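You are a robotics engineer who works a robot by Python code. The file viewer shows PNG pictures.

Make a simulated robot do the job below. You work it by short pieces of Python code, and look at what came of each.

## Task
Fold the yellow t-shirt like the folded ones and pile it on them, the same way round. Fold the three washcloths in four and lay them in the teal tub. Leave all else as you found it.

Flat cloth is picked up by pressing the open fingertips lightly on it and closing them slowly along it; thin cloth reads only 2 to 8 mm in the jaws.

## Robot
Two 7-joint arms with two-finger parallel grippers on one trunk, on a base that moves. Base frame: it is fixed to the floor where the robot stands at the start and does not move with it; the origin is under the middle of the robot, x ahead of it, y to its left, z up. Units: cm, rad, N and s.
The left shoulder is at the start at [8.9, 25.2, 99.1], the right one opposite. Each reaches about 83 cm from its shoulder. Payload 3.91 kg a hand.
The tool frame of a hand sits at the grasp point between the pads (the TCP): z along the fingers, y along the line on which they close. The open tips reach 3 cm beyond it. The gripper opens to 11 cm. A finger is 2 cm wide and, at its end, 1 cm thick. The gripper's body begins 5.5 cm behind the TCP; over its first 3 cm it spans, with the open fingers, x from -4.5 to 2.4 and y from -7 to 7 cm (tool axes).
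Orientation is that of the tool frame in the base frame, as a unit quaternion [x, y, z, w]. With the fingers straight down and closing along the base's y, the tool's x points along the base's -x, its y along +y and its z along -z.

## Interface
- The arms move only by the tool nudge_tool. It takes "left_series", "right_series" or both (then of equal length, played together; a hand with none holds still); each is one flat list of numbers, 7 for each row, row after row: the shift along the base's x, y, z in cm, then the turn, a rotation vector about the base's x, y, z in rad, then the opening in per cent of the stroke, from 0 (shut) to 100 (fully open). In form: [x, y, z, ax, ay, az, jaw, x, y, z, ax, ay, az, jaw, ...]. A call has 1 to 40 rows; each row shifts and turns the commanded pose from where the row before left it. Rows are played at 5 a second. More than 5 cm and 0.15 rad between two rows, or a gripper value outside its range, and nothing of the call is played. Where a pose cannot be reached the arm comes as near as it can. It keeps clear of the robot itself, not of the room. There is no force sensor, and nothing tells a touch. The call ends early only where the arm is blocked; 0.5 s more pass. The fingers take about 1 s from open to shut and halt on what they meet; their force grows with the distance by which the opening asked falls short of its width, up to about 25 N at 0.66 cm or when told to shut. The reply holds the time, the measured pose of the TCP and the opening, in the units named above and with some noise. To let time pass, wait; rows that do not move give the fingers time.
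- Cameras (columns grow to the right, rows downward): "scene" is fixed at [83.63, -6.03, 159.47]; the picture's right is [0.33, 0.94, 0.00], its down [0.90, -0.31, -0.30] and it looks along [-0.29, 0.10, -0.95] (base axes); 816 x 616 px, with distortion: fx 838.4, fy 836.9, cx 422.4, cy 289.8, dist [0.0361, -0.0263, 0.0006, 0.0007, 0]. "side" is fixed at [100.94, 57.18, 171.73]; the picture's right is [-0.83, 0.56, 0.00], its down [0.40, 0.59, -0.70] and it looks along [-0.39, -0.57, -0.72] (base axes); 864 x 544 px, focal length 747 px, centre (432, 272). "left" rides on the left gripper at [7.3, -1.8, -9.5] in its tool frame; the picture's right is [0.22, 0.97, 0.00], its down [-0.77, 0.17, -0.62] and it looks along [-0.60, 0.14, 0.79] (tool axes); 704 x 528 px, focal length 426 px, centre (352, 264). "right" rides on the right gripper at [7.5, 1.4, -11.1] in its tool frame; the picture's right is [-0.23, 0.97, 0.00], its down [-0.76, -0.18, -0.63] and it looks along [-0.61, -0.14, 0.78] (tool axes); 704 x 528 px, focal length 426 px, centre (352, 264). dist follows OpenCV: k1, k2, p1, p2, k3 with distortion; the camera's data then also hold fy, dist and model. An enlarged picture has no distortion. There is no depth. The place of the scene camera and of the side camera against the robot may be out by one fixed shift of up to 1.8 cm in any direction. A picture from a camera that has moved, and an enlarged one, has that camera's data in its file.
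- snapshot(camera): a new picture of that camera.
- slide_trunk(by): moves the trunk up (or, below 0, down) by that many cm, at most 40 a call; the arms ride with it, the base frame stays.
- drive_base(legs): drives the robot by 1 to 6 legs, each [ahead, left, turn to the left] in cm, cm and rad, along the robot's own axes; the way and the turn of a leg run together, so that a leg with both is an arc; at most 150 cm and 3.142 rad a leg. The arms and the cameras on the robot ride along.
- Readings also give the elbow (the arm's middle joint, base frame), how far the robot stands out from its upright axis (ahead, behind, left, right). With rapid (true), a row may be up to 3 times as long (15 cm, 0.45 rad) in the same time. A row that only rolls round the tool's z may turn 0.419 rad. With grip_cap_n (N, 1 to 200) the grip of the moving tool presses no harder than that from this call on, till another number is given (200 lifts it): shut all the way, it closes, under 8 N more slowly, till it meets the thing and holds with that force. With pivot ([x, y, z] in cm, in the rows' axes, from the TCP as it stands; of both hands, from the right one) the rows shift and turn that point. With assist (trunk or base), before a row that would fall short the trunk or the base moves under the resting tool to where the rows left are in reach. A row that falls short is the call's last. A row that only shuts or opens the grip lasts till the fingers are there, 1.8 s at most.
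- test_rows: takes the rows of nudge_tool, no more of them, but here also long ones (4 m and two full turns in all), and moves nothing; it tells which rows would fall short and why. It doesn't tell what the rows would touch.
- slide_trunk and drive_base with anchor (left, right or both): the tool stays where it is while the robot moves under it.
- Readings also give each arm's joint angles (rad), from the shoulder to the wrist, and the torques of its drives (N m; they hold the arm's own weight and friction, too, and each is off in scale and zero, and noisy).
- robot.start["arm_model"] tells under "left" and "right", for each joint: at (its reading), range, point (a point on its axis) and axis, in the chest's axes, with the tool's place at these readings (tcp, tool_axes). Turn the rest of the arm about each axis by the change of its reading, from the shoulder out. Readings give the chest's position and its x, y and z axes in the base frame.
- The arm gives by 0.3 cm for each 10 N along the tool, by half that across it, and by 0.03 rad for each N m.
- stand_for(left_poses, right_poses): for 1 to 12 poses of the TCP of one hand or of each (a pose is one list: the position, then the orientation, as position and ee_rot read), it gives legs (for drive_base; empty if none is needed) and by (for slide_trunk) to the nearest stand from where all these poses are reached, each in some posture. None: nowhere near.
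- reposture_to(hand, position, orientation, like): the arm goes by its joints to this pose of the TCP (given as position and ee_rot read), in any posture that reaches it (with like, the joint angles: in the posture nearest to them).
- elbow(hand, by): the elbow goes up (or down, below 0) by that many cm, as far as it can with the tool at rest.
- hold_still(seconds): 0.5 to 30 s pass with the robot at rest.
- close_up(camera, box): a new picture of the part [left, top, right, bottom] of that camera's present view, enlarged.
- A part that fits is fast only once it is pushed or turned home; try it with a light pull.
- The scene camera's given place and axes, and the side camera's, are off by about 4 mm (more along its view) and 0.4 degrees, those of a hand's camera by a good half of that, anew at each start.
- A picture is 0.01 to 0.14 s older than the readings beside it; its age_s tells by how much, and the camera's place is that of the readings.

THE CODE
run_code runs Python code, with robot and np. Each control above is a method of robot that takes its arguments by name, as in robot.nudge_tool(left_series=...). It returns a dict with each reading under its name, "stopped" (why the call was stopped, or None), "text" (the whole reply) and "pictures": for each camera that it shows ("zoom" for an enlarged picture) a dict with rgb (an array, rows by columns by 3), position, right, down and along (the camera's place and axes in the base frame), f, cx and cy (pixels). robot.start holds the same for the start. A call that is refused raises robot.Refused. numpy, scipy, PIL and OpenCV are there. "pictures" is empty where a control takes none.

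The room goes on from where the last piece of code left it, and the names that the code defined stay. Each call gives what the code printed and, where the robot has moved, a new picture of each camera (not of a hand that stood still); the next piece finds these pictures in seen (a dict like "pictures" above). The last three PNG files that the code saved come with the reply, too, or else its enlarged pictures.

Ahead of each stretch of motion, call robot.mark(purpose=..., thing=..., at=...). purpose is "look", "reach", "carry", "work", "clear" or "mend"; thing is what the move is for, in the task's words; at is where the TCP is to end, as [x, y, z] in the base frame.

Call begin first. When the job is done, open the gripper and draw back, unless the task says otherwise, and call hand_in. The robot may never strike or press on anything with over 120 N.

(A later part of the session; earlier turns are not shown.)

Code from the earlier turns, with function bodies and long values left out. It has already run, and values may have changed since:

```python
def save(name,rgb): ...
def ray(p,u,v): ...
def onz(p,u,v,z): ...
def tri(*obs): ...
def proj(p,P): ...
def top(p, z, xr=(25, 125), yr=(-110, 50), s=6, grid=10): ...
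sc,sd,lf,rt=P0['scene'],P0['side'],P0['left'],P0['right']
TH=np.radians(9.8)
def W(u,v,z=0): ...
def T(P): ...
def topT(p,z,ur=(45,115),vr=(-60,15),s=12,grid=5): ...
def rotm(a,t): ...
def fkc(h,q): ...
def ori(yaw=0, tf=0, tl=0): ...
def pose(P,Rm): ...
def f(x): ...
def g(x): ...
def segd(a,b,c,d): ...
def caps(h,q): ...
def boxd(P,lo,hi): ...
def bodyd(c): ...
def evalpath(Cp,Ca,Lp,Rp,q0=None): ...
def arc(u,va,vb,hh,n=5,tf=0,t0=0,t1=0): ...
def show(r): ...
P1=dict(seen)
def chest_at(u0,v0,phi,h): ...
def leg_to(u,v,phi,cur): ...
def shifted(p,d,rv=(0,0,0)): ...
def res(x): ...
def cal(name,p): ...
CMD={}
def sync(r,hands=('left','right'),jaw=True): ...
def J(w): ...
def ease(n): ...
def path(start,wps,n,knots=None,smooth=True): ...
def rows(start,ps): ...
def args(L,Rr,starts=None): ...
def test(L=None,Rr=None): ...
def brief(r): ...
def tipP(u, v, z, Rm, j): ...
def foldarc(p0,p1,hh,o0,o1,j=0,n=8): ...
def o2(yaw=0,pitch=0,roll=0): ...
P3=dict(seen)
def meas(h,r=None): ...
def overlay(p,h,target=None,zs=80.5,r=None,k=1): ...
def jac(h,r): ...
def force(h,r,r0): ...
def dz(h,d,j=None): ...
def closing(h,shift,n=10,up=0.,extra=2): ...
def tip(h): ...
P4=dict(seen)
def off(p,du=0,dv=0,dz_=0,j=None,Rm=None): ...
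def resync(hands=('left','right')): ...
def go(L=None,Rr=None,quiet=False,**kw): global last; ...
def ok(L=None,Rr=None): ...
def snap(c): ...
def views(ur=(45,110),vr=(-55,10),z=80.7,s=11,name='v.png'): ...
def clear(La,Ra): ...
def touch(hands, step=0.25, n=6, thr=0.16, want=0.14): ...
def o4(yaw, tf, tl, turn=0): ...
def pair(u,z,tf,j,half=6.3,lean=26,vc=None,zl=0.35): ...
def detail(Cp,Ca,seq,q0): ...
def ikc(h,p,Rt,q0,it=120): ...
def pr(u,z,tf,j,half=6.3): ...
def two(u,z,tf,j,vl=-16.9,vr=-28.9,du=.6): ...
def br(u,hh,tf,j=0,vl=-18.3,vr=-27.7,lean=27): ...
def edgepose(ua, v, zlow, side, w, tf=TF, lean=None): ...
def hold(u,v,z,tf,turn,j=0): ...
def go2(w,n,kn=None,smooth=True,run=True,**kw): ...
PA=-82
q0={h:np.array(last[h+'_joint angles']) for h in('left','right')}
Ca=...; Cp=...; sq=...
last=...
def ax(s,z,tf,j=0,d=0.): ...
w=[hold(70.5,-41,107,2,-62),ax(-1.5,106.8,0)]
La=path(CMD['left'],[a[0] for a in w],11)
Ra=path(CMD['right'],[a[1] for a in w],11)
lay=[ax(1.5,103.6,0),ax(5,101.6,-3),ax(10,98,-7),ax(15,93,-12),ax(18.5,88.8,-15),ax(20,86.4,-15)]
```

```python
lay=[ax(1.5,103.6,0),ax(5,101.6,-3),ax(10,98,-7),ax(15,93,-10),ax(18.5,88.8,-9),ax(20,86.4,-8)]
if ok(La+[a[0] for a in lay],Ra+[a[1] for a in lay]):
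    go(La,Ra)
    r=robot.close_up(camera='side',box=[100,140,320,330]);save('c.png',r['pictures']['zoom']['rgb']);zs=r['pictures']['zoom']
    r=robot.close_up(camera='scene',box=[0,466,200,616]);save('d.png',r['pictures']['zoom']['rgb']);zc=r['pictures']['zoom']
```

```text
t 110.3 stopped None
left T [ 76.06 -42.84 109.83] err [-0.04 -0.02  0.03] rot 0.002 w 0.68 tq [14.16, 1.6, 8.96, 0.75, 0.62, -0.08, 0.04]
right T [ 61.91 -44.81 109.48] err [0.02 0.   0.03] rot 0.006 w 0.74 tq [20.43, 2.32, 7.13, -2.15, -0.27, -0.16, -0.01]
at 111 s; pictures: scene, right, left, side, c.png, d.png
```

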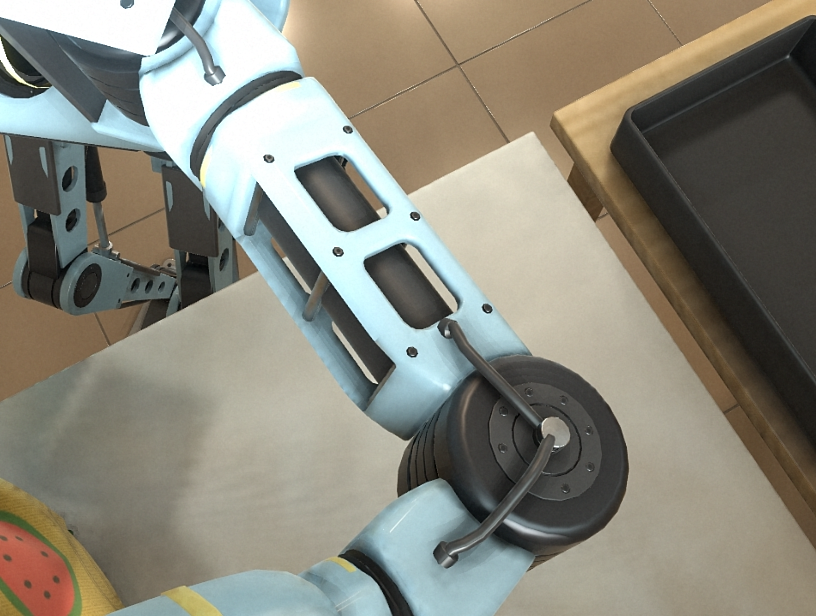

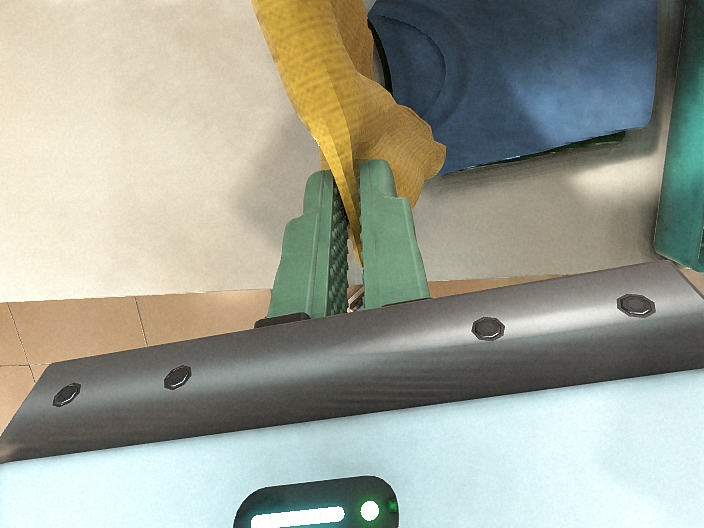

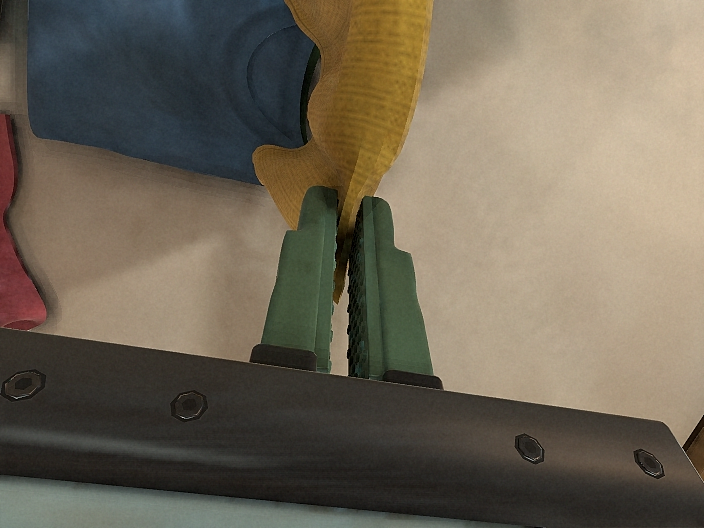

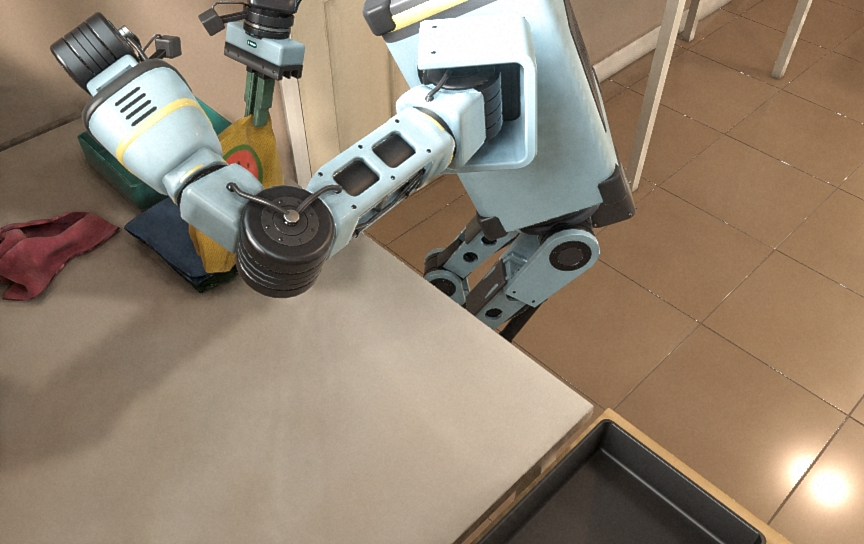

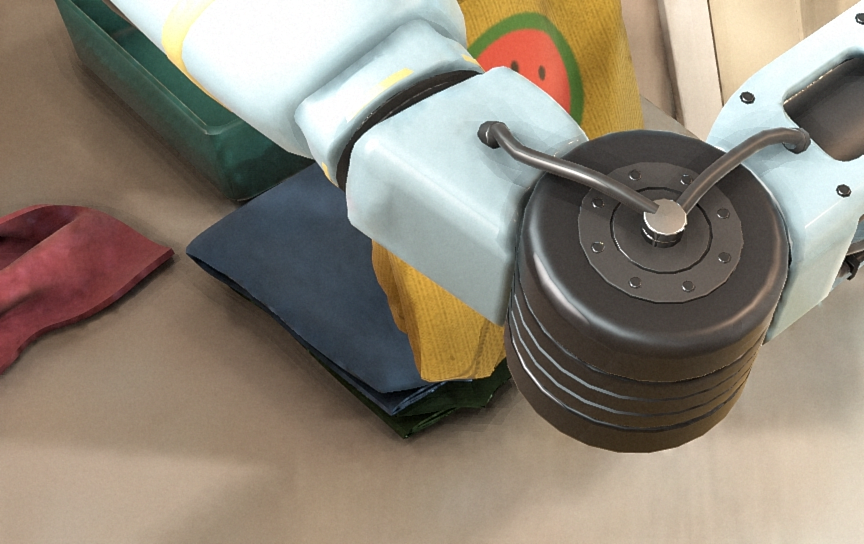

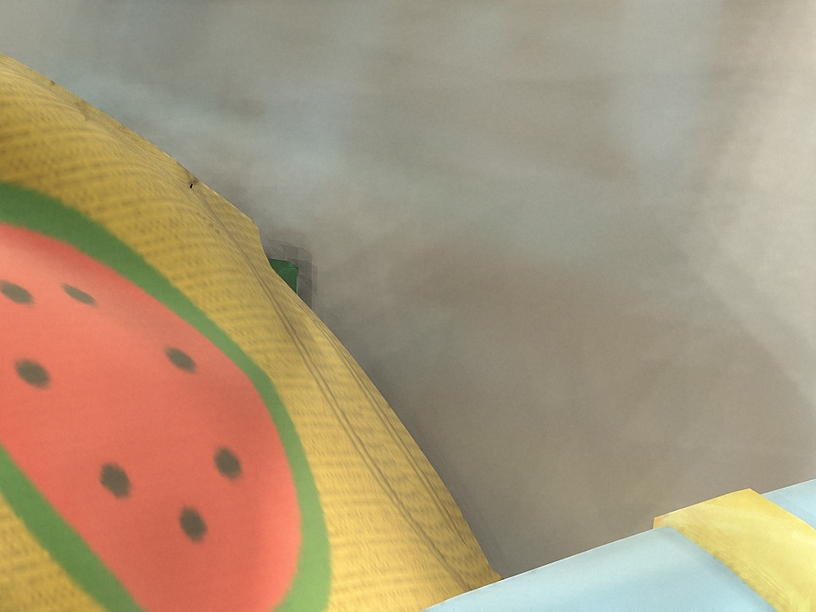

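```python
P6=dict(seen)
def sd_(P):
    t=T(P);d=t[:2]-[69.2,-45.3];return np.round([d@[.139,-.99],d@[.99,.139],t[2]],1)
for zz in(87,89):
    print('L flare',sd_(onz(P6['left'],253,155,zz)),'L mid',sd_(onz(P6['left'],308,110,zz)),'R flare',sd_(onz(P6['right'],445,148,zz)),'R edge',sd_(onz(P6['right'],410,207,zz)))
print('pile L cam',sd_(onz(P6['left'],33,136,84.2)),sd_(onz(P6['left'],262,184,84.2)),'R cam',sd_(onz(P6['right'],651,124,84.2)),sd_(onz(P6['right'],443,175,84.2)))
zsc=cal('side',zs);zcc=cal('scene',zc)
for zz in(84,85,86,87):print(zz,'far shoulder',sd_(onz(zsc,422,378,zz)),'far collar tip',sd_(onz(zsc,492,378,zz)),'near tip',sd_(onz(zcc,258,228,zz)))
print('tub wall',T(onz(P6['right'],655,250,80.4)))
```

```text
L flare [ 4.5  6.4 87. ] L mid [ 0.9  2.2 87. ] R flare [ 4.6 -6.8 87. ] R edge [  1.  -10.9  87. ]
L flare [ 4.2  6.2 89. ] L mid [ 0.8  2.3 89. ] R flare [ 4.3 -6.7 89. ] R edge [  1.  -10.6  89. ]
pile L cam [22.   8.7 84.2] [ 3.7  8.9 84.2] R cam [21.5 -8.6 84.2] [ 4.4 -9.3 84.2]
84 far shoulder [ 2.   6.7 84. ] far collar tip [-1.1  4.3 84. ] near tip [-1.4 -5.7 84. ]
85 far shoulder [ 1.1  7.2 85. ] far collar tip [-2.   4.8 85. ] near tip [-1.7 -5.4 85. ]
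86 far shoulder [ 0.2  7.7 86. ] far collar tip [-2.9  5.3 86. ] near tip [-2.  -5.1 86. ]
87 far shoulder [-0.7  8.2 87. ] far collar tip [-3.7  5.9 87. ] near tip [-2.3 -4.9 87. ]
tub wall [ 51.53 -71.88  80.4 ]
at 111 s; pictures: none, as the robot has not moved
```

```python
go2([ax(-3.8,103.8,0,d=.4),ax(-2.5,102.3,0,d=.4),ax(2,102.1,-2,d=.4),ax(7,100.8,-5,d=.4),ax(11,98.5,-7,d=.4)],18)
r=robot.close_up(camera='side',box=[100,140,320,330]);save('c.png',r['pictures']['zoom']['rgb'])
r=robot.close_up(camera='scene',box=[0,466,200,616]);save('d.png',r['pictures']['zoom']['rgb'])
```

```text
t 115.7 stopped None
left T [ 78.34 -55.49 101.44] err [ 0.06  0.04 -0.04] rot 0.006 w 0.68 tq [18.74, 0.98, 8.71, 1.75, 0.61, 0.05, 0.06]
right T [ 64.1  -57.57 101.08] err [ 0.03 -0.04 -0.05] rot 0.006 w 0.71 tq [24.74, 0.23, 7.82, -0.3, -0.12, -0.37, -0.03]
at 116 s; pictures: scene, right, left, side, c.png, d.png
```

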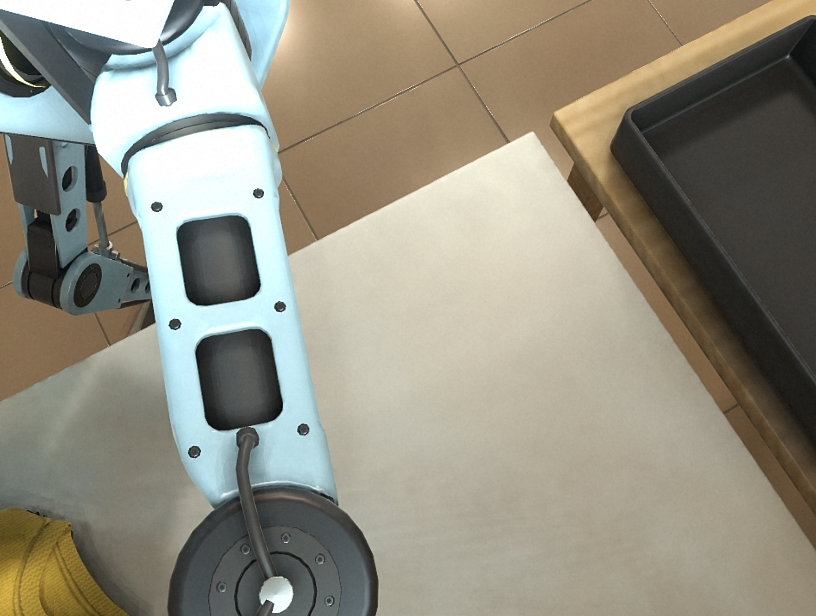

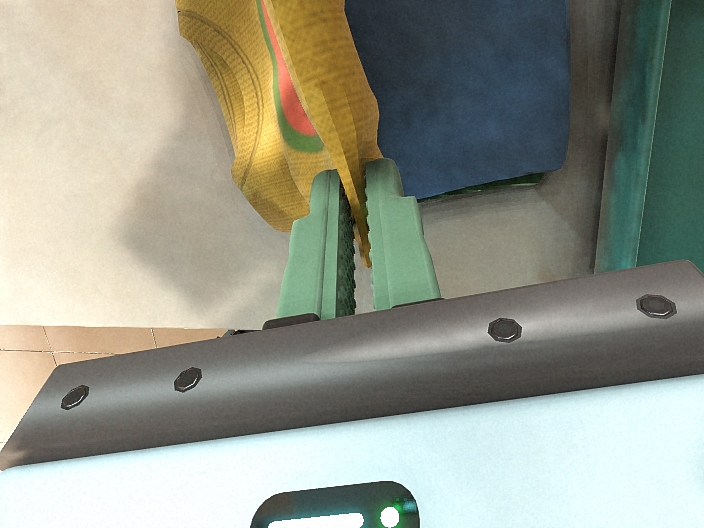

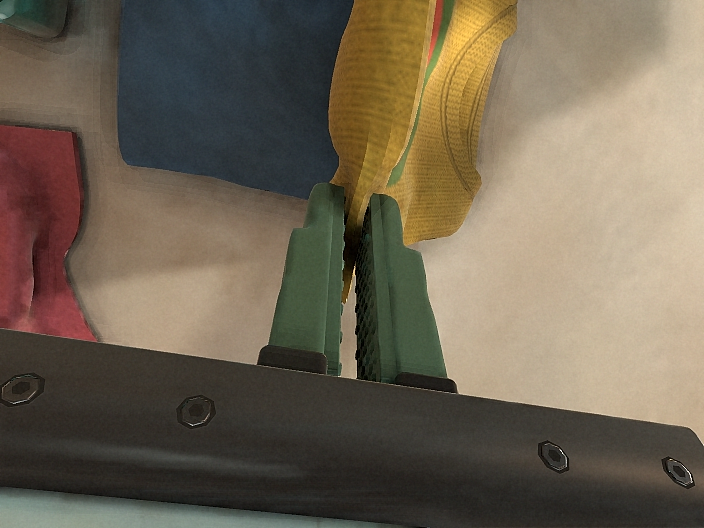

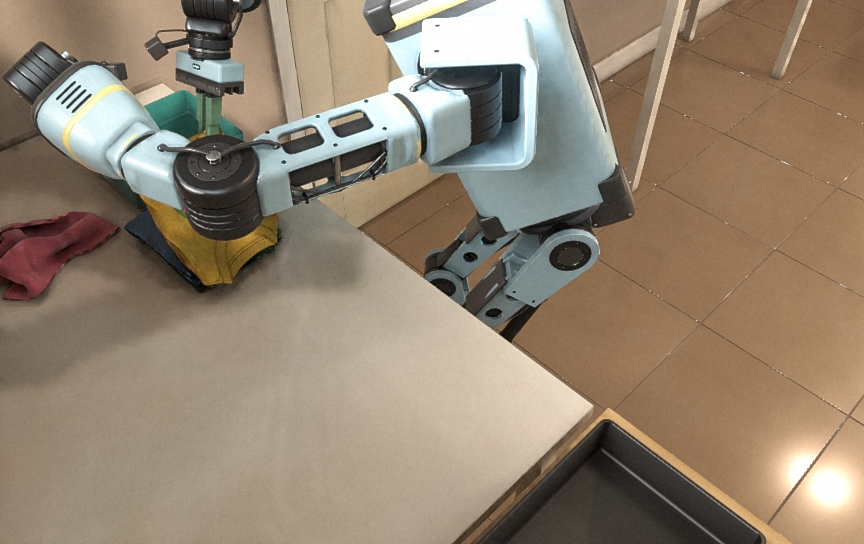

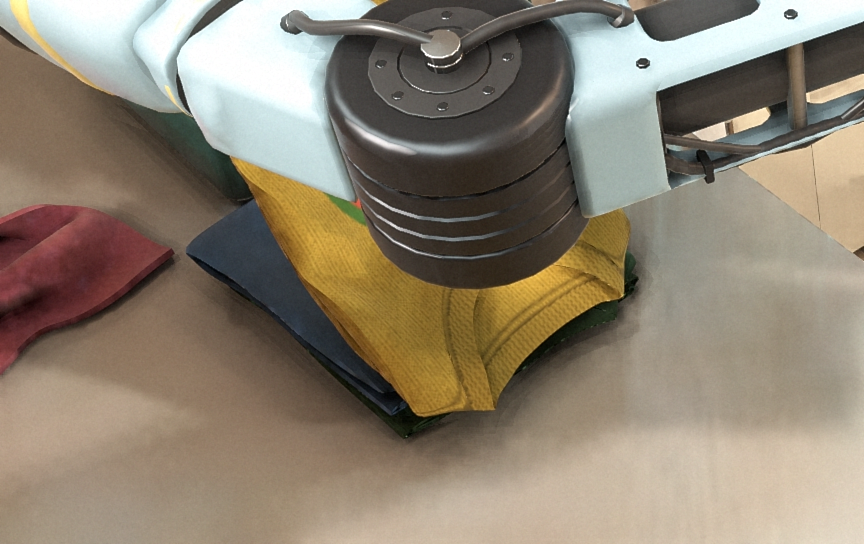

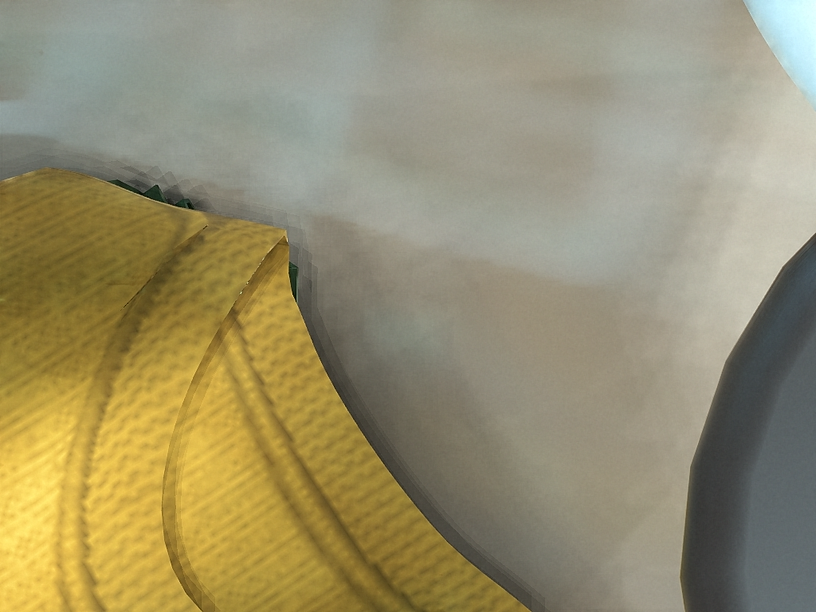

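```python
go2([ax(15.8,94,-8,d=.5),ax(19.0,89.8,-7,d=.5),ax(20.8,86.8,-4,d=.5)],12)
pl,pr_=snap('left'),snap('right')
a=topT(pl,86,(55,87),(-73,-40),18);b=topT(pr_,86,(55,87),(-73,-40),18);save('v.png',np.hstack([a,b]))
r=robot.close_up(camera='side',box=[100,140,320,330]);save('c.png',r['pictures']['zoom']['rgb'])
```

```text
t 118.6 stopped None
left T [ 79.72 -65.05  89.8 ] err [-0.    0.04  0.01] rot 0.006 w 0.68 tq [21.1, 0.85, 5.88, 2.04, 0.61, 0.04, 0.06]
right T [ 65.61 -67.05  89.47] err [0.09 0.04 0.03] rot 0.004 w 0.74 tq [26.99, -0.18, 6.76, 0.12, -0.07, -0.18, -0.02]
at 119 s; pictures: scene, right, left, side, v.png, c.png
```

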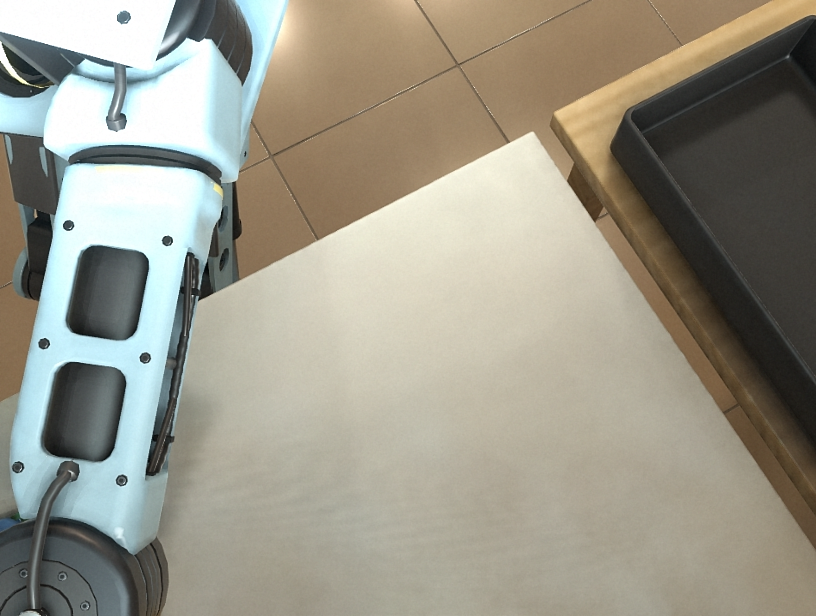

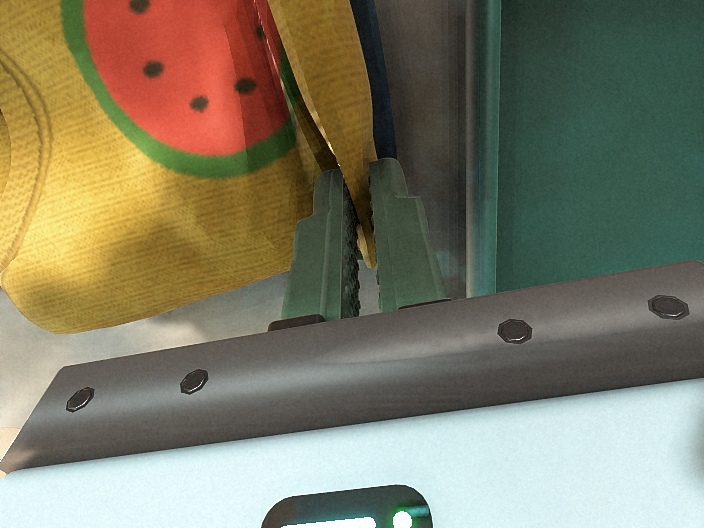

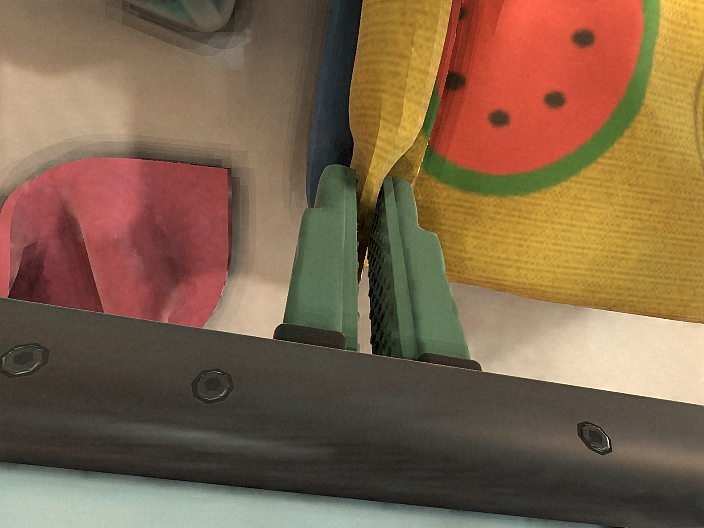

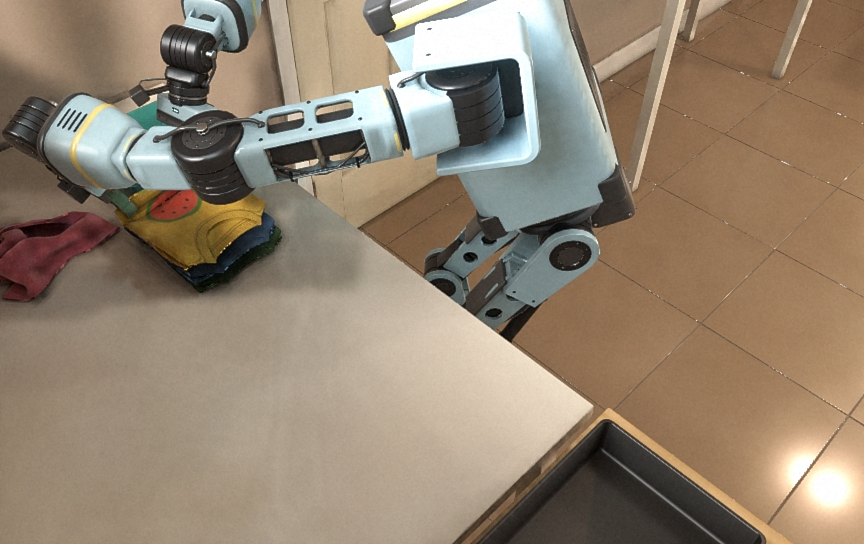

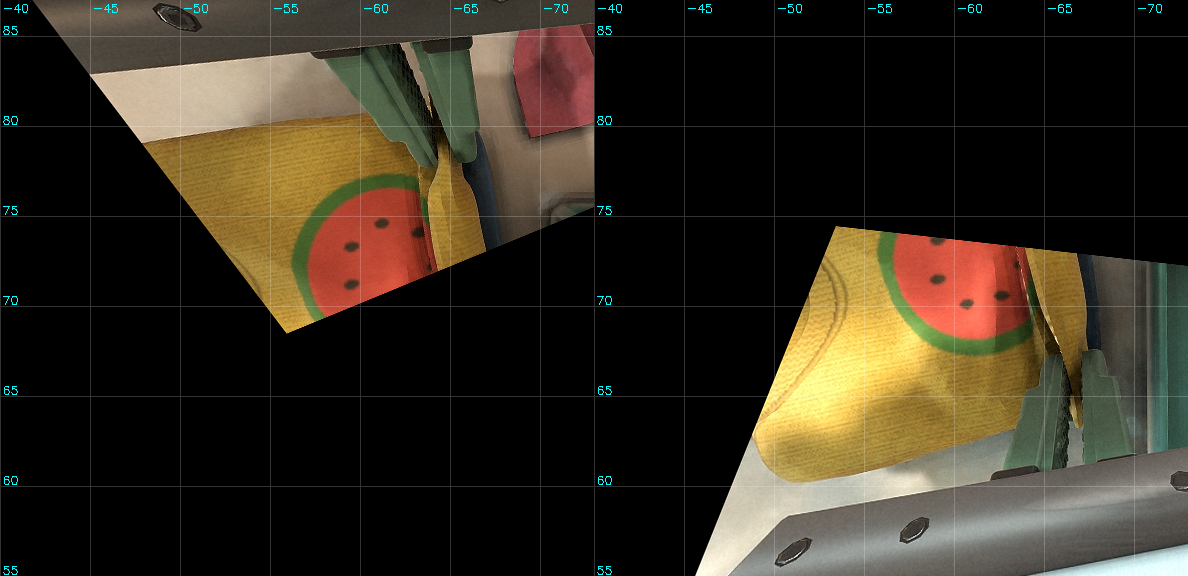

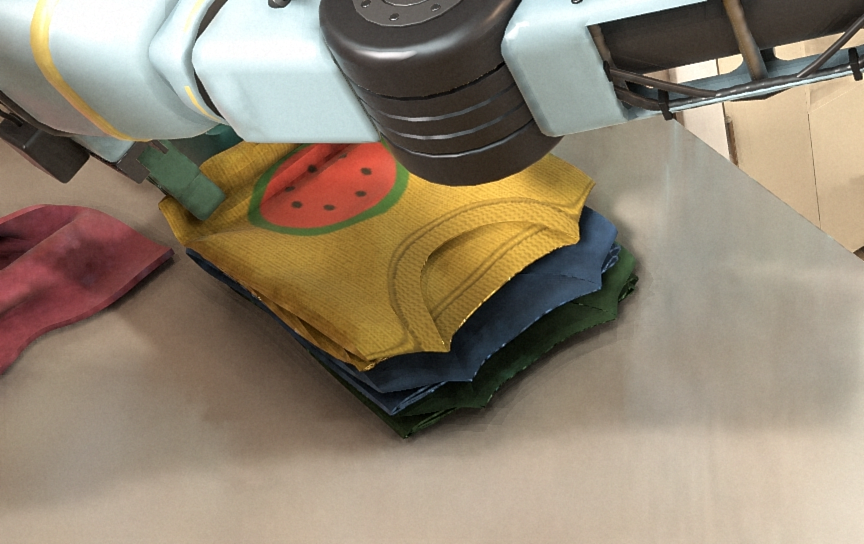

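```python
robot.mark(purpose='clear',thing='yellow t-shirt',at=list(ax(20,92,0)[0][0]))
go2([ax(21.0,87.3,-4,J(1.7),d=.5),ax(21.3,89,-3,J(2.8),d=.5),ax(20.5,92,0,J(3),d=.5)],11,[0,.35,.7,1],smooth=False)
pl,pr_=snap('left'),snap('right')
a=topT(pl,86,(55,87),(-73,-40),18);b=topT(pr_,86,(55,87),(-73,-40),18);save('v.png',np.hstack([a,b]))
r=robot.close_up(camera='side',box=[100,140,320,330]);save('c.png',r['pictures']['zoom']['rgb'])
```

```text
t 121.8 stopped None
left T [ 79.7  -64.52  95.06] err [0.05 0.08 0.06] rot 0.004 w 3.04 tq [21.08, 0.1, 7.18, 1.4, 0.61, 0.03, 0.06]
right T [ 65.49 -66.57  94.7 ] err [0.04 0.03 0.05] rot 0.004 w 3.56 tq [26.36, 0.06, 7.13, -0.37, -0.16, -0.25, -0.03]
at 122 s; pictures: scene, right, left, side, v.png, c.png
```

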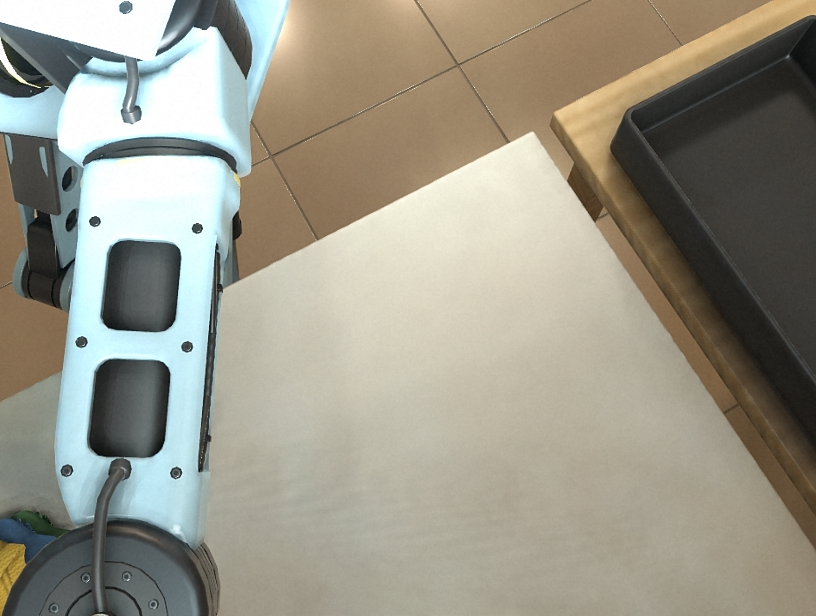

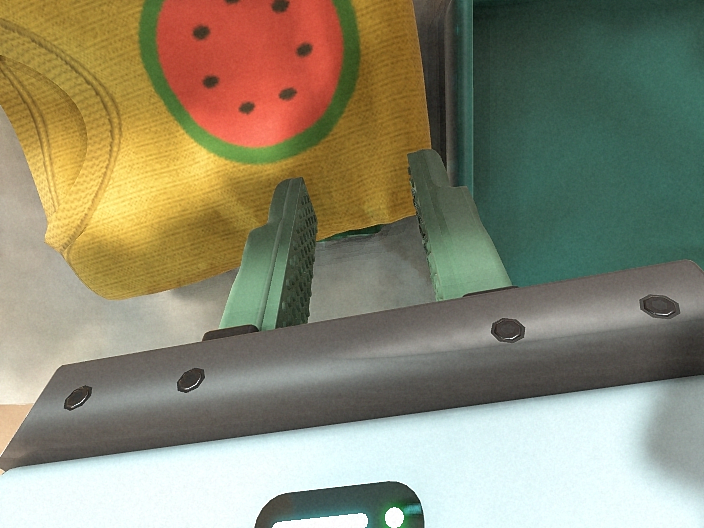

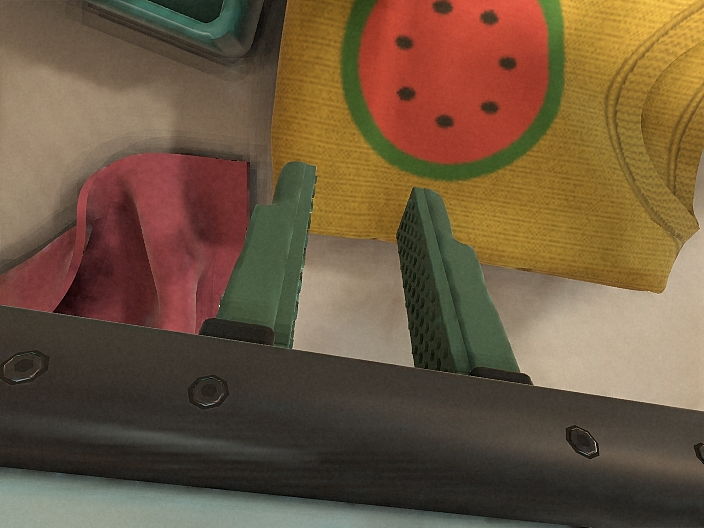

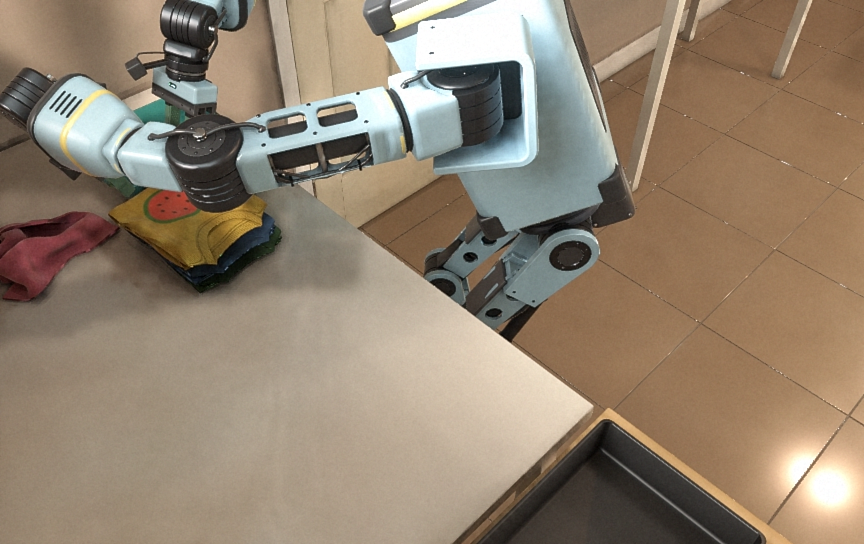

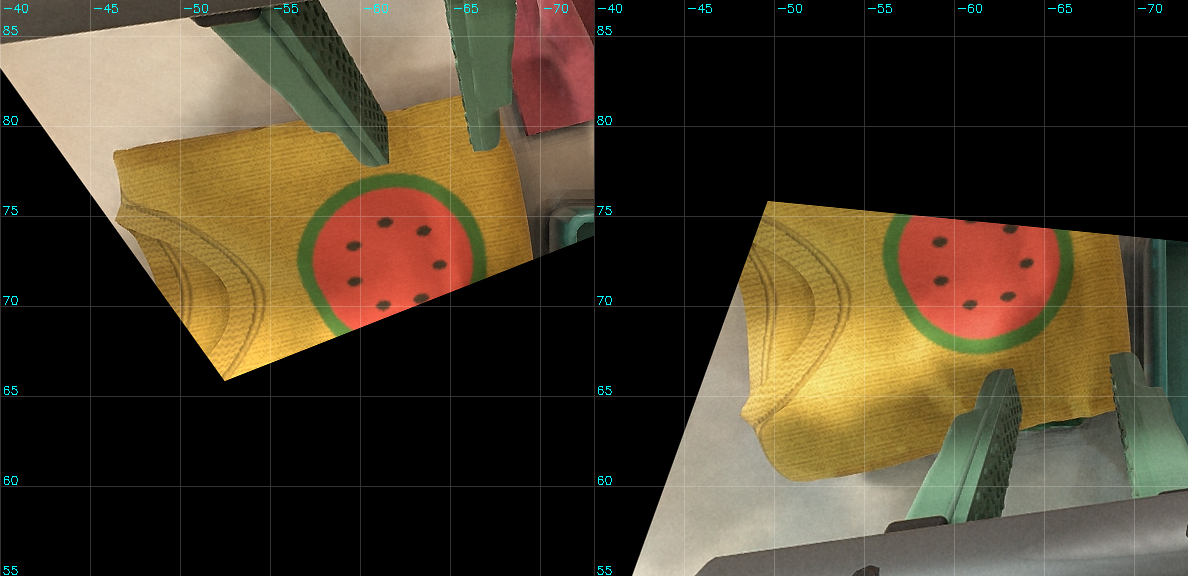

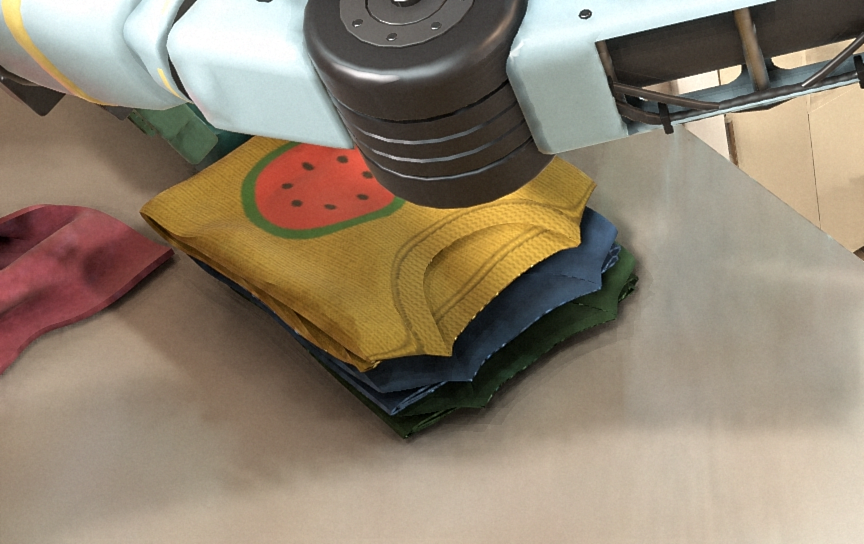

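```python
sdc=cal('side',sd)
for px in[(637,190),(779,78),(690,40),(537,138),(655,95),(360,228),(500,142),(600,75)]:print(px,T(onz(sdc,*px,0)))
r=robot.close_up(camera='side',box=[560,0,864,220]);save('c.png',r['pictures']['zoom']['rgb'])
save('a.png',topT(P1['left'],80,(40,125),(0,100),8))
im=np.hstack([P4['left']['rgb'],P3['left']['rgb']]);save('b.png',im)
print(last['text'])
```

```text
(637, 190) [-87.98 -57.6    0.  ]
(779, 78) [-193.65  -58.99    0.  ]
(690, 40) [-194.34 -103.14    0.  ]
(537, 138) [ -86.27 -102.71    0.  ]
(655, 95) [-144.45  -88.25    0.  ]
(360, 228) [  -3.91 -110.99    0.  ]
(500, 142) [ -74.07 -110.89    0.  ]
(600, 75) [-140.57 -113.5     0.  ]
t: 121.8
left_position: [89.52, -50.01, 95.06]
left_ee_rot: [-0.154, 0.971, -0.028, -0.179]
left_gripper_width: 3.04
left_joint angles: [1.868, 0.374, -1.374, 0.904, -1.398, 1.653, -1.67]
left_joint torques: [21.08, 0.1, 7.18, 1.4, 0.61, 0.03, 0.06]
left_elbow: [80.31, -21.29, 112.2]
right_position: [75.86, -54.45, 94.7]
right_ee_rot: [0.971, 0.153, 0.182, -0.028]
right_gripper_width: 3.56
right_joint angles: [1.955, 0.218, -1.613, 1.546, -1.77, 1.178, 0.435]
right_joint torques: [26.36, 0.06, 7.13, -0.37, -0.16, -0.25, -0.03]
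right_elbow: [44.1, -74.31, 114.21]
left joints allow a turn about the tool's z of: [1.222, -4.712]
right joints allow a turn about the tool's z of: [2.618, -3.316]
trunk travel left (down, up): [-42.0, 9.4]
robot x, y, heading: [29.15, -27.72, -0.621]
stands out: [72.0, 28.0, 42.0, 36.0]
chest position: [32.8, -30.01, 116.67]
chest axes: [[0.7402, -0.5272, -0.4173], [0.5801, 0.8145, 0.0], [0.3399, -0.2421, 0.9088]]
at 122 s; pictures: c.png, a.png, b.png
```

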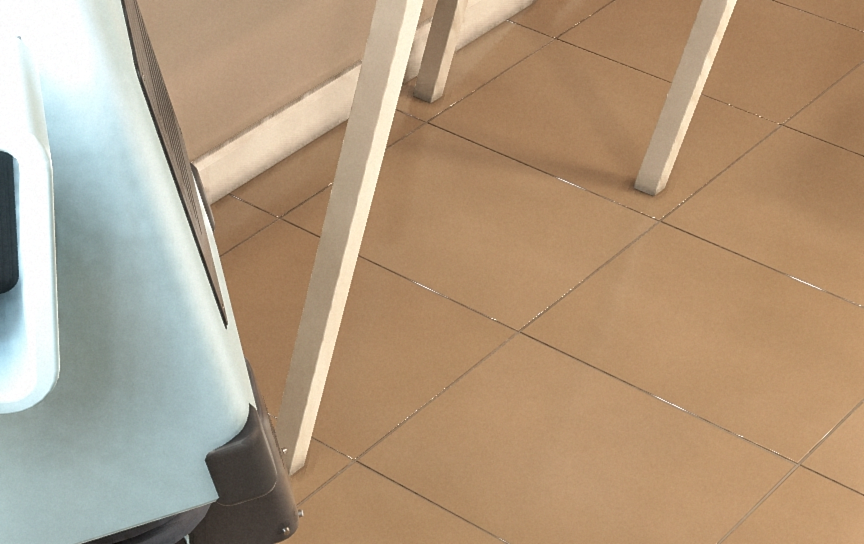

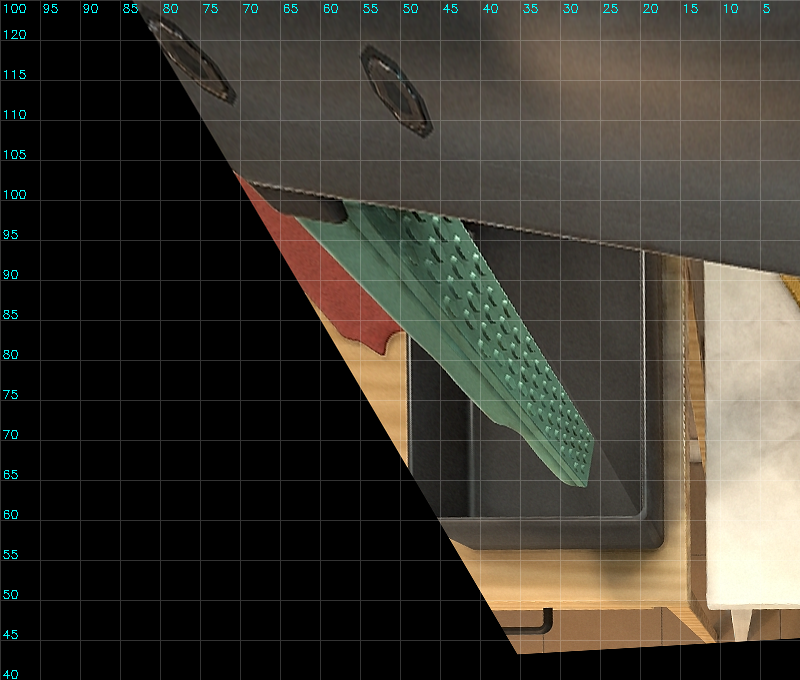

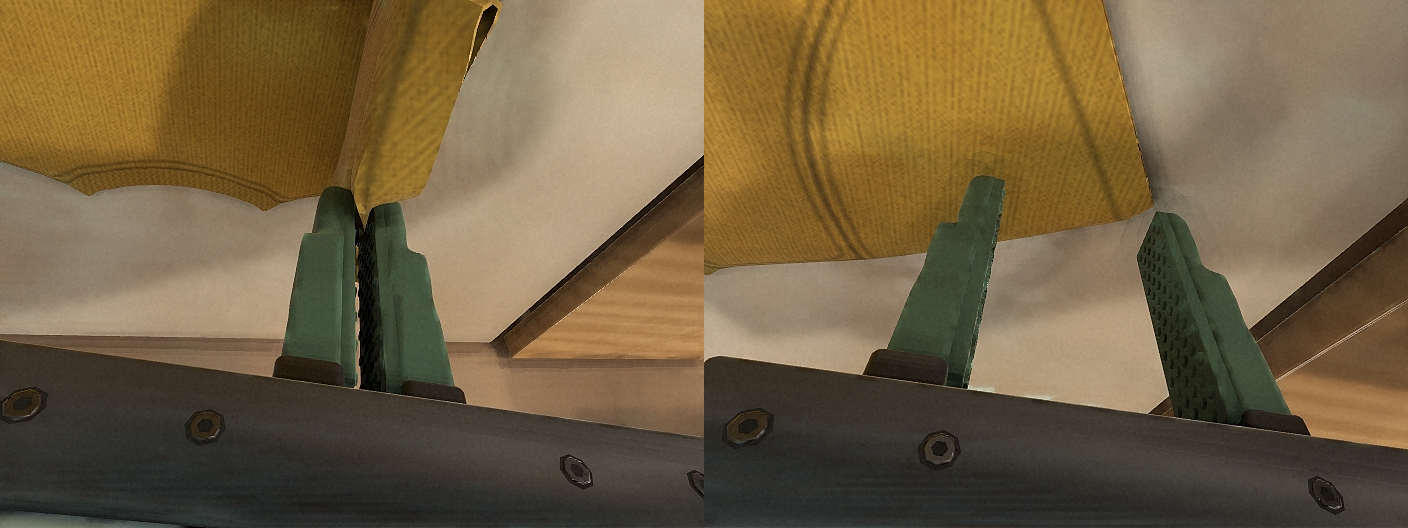

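```python
robot.mark(purpose='reach',thing='washcloth',at=list(W(88,-70,100)))
lg=leg_to(31,-48,0,last['robot x, y, heading']);print(lg)
last=robot.drive_base(legs=[lg]);resync();brief(last)
print(T(list(last['robot x, y, heading'][:2])+[0]),np.degrees(last['robot x, y, heading'][2]-TH))
def yawof(h):
    x=-CMD[h][1][:,0];t=T(x);return np.degrees(np.arctan2(t[1],t[0]))
print(yawof('left'),yawof('right'))
```

```text
[12.850674898941435, -12.1226069988345, 0.7920422666954443]
t 124.3 stopped None
left T [ 92.94 -31.05  95.03] err [0. 0. 0.] rot 0.0 w 3.04 tq [21.23, 0.08, 7.05, 1.56, 0.61, 0.06, 0.07]
right T [ 84.46 -42.64  94.71] err [0. 0. 0.] rot 0.0 w 2.94 tq [26.13, 0.89, 7.38, -0.02, -0.23, -0.29, 0.02]
[ 31.32 -48.03   0.  ] 0.11216985576324003
53.683277550431 -126.4147414426282
at 124 s; pictures: scene, right, left, side
```

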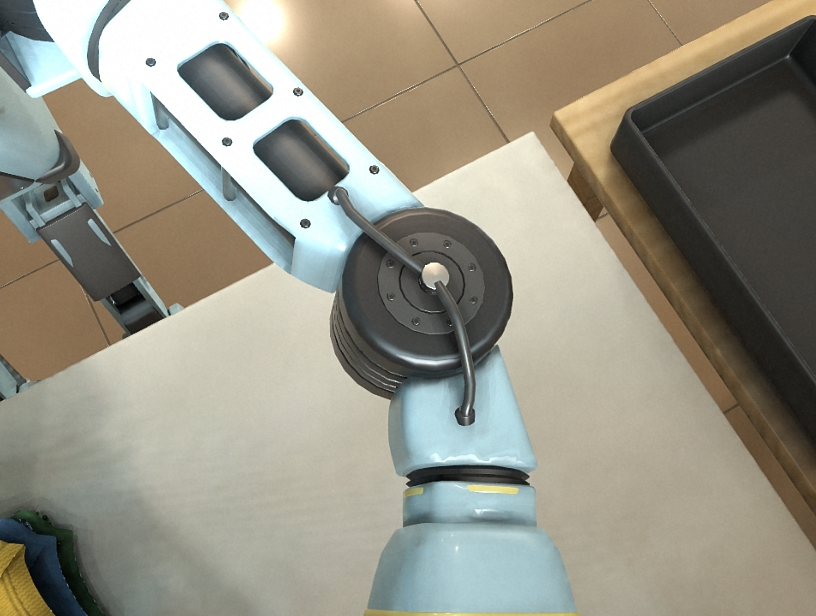

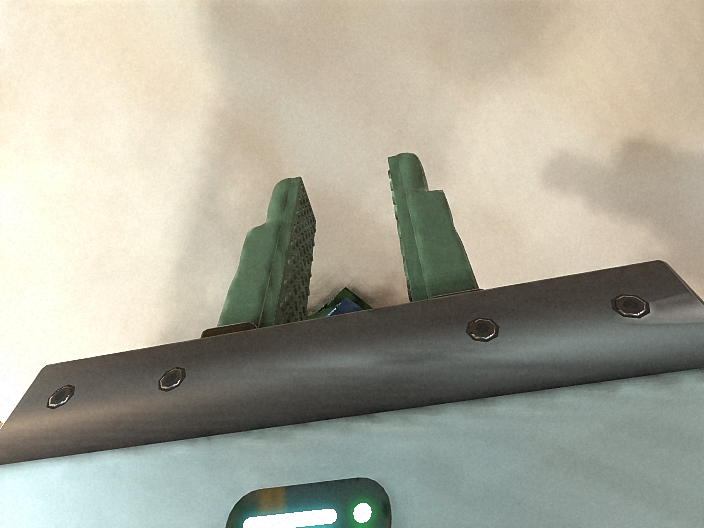

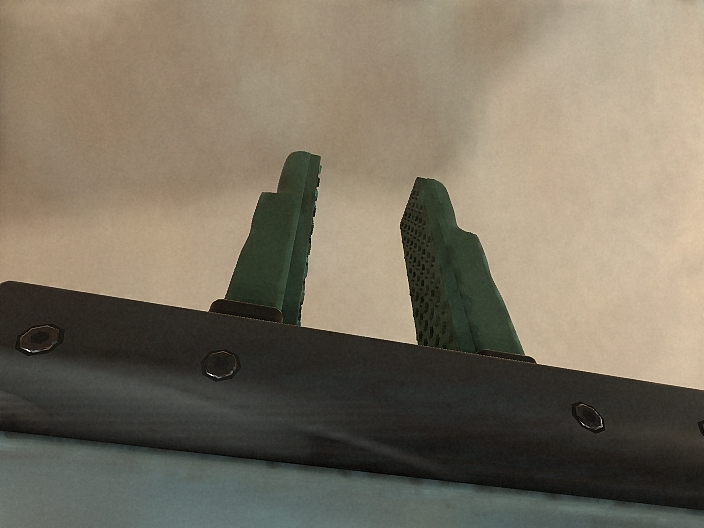

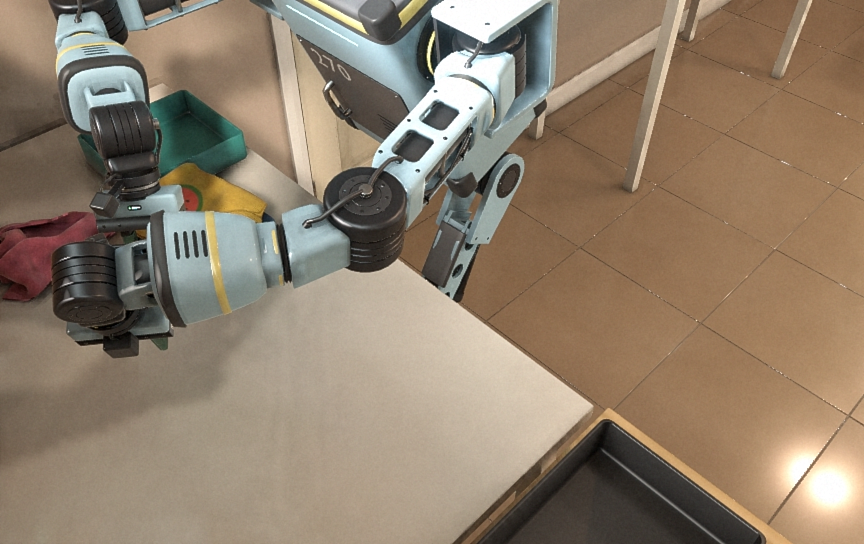

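```python
Lw=[tipP(86,-18,101,o2(68,8),60),tipP(76,-2,113,o2(85,36),100)]
Rw=[tipP(82,-55,97,o2(-70,-8),60),tipP(81,-73,103,o2(0,0),100)]
La=path(CMD['left'],Lw,22);Ra=path(CMD['right'],Rw,22)
print(clear(La,Ra))
if ok(La,Ra):
    robot.mark(purpose='look',thing='washcloths',at=list(La[-1][0]))
    go(La,Ra);print(last['stands out'])
    save('a.png',snap('left')['rgb'][::-1,::-1]);save('b.png',topT(snap('right'),81,(72,122),(-105,-50),16))
```

```text
(0.0, 3.7, 18.0, 0.95, 1.99)
t 129.2 stopped None
left T [ 75.87  -3.79 115.39] err [ 0.03 -0.03 -0.04] rot 0.006 w 11.0 tq [12.05, -6.66, 8.33, -2.4, -0.12, 0.41, 0.03]
right T [ 81.01 -73.04 105.99] err [ 0.01 -0.04 -0.01] rot 0.003 w 10.97 tq [22.59, -0.95, 6.6, -0.99, 0.03, 0.0, 0.02]
[55.0, 28.0, 60.0, 55.0]
at 129 s; pictures: scene, right, left, side, a.png, b.png
```

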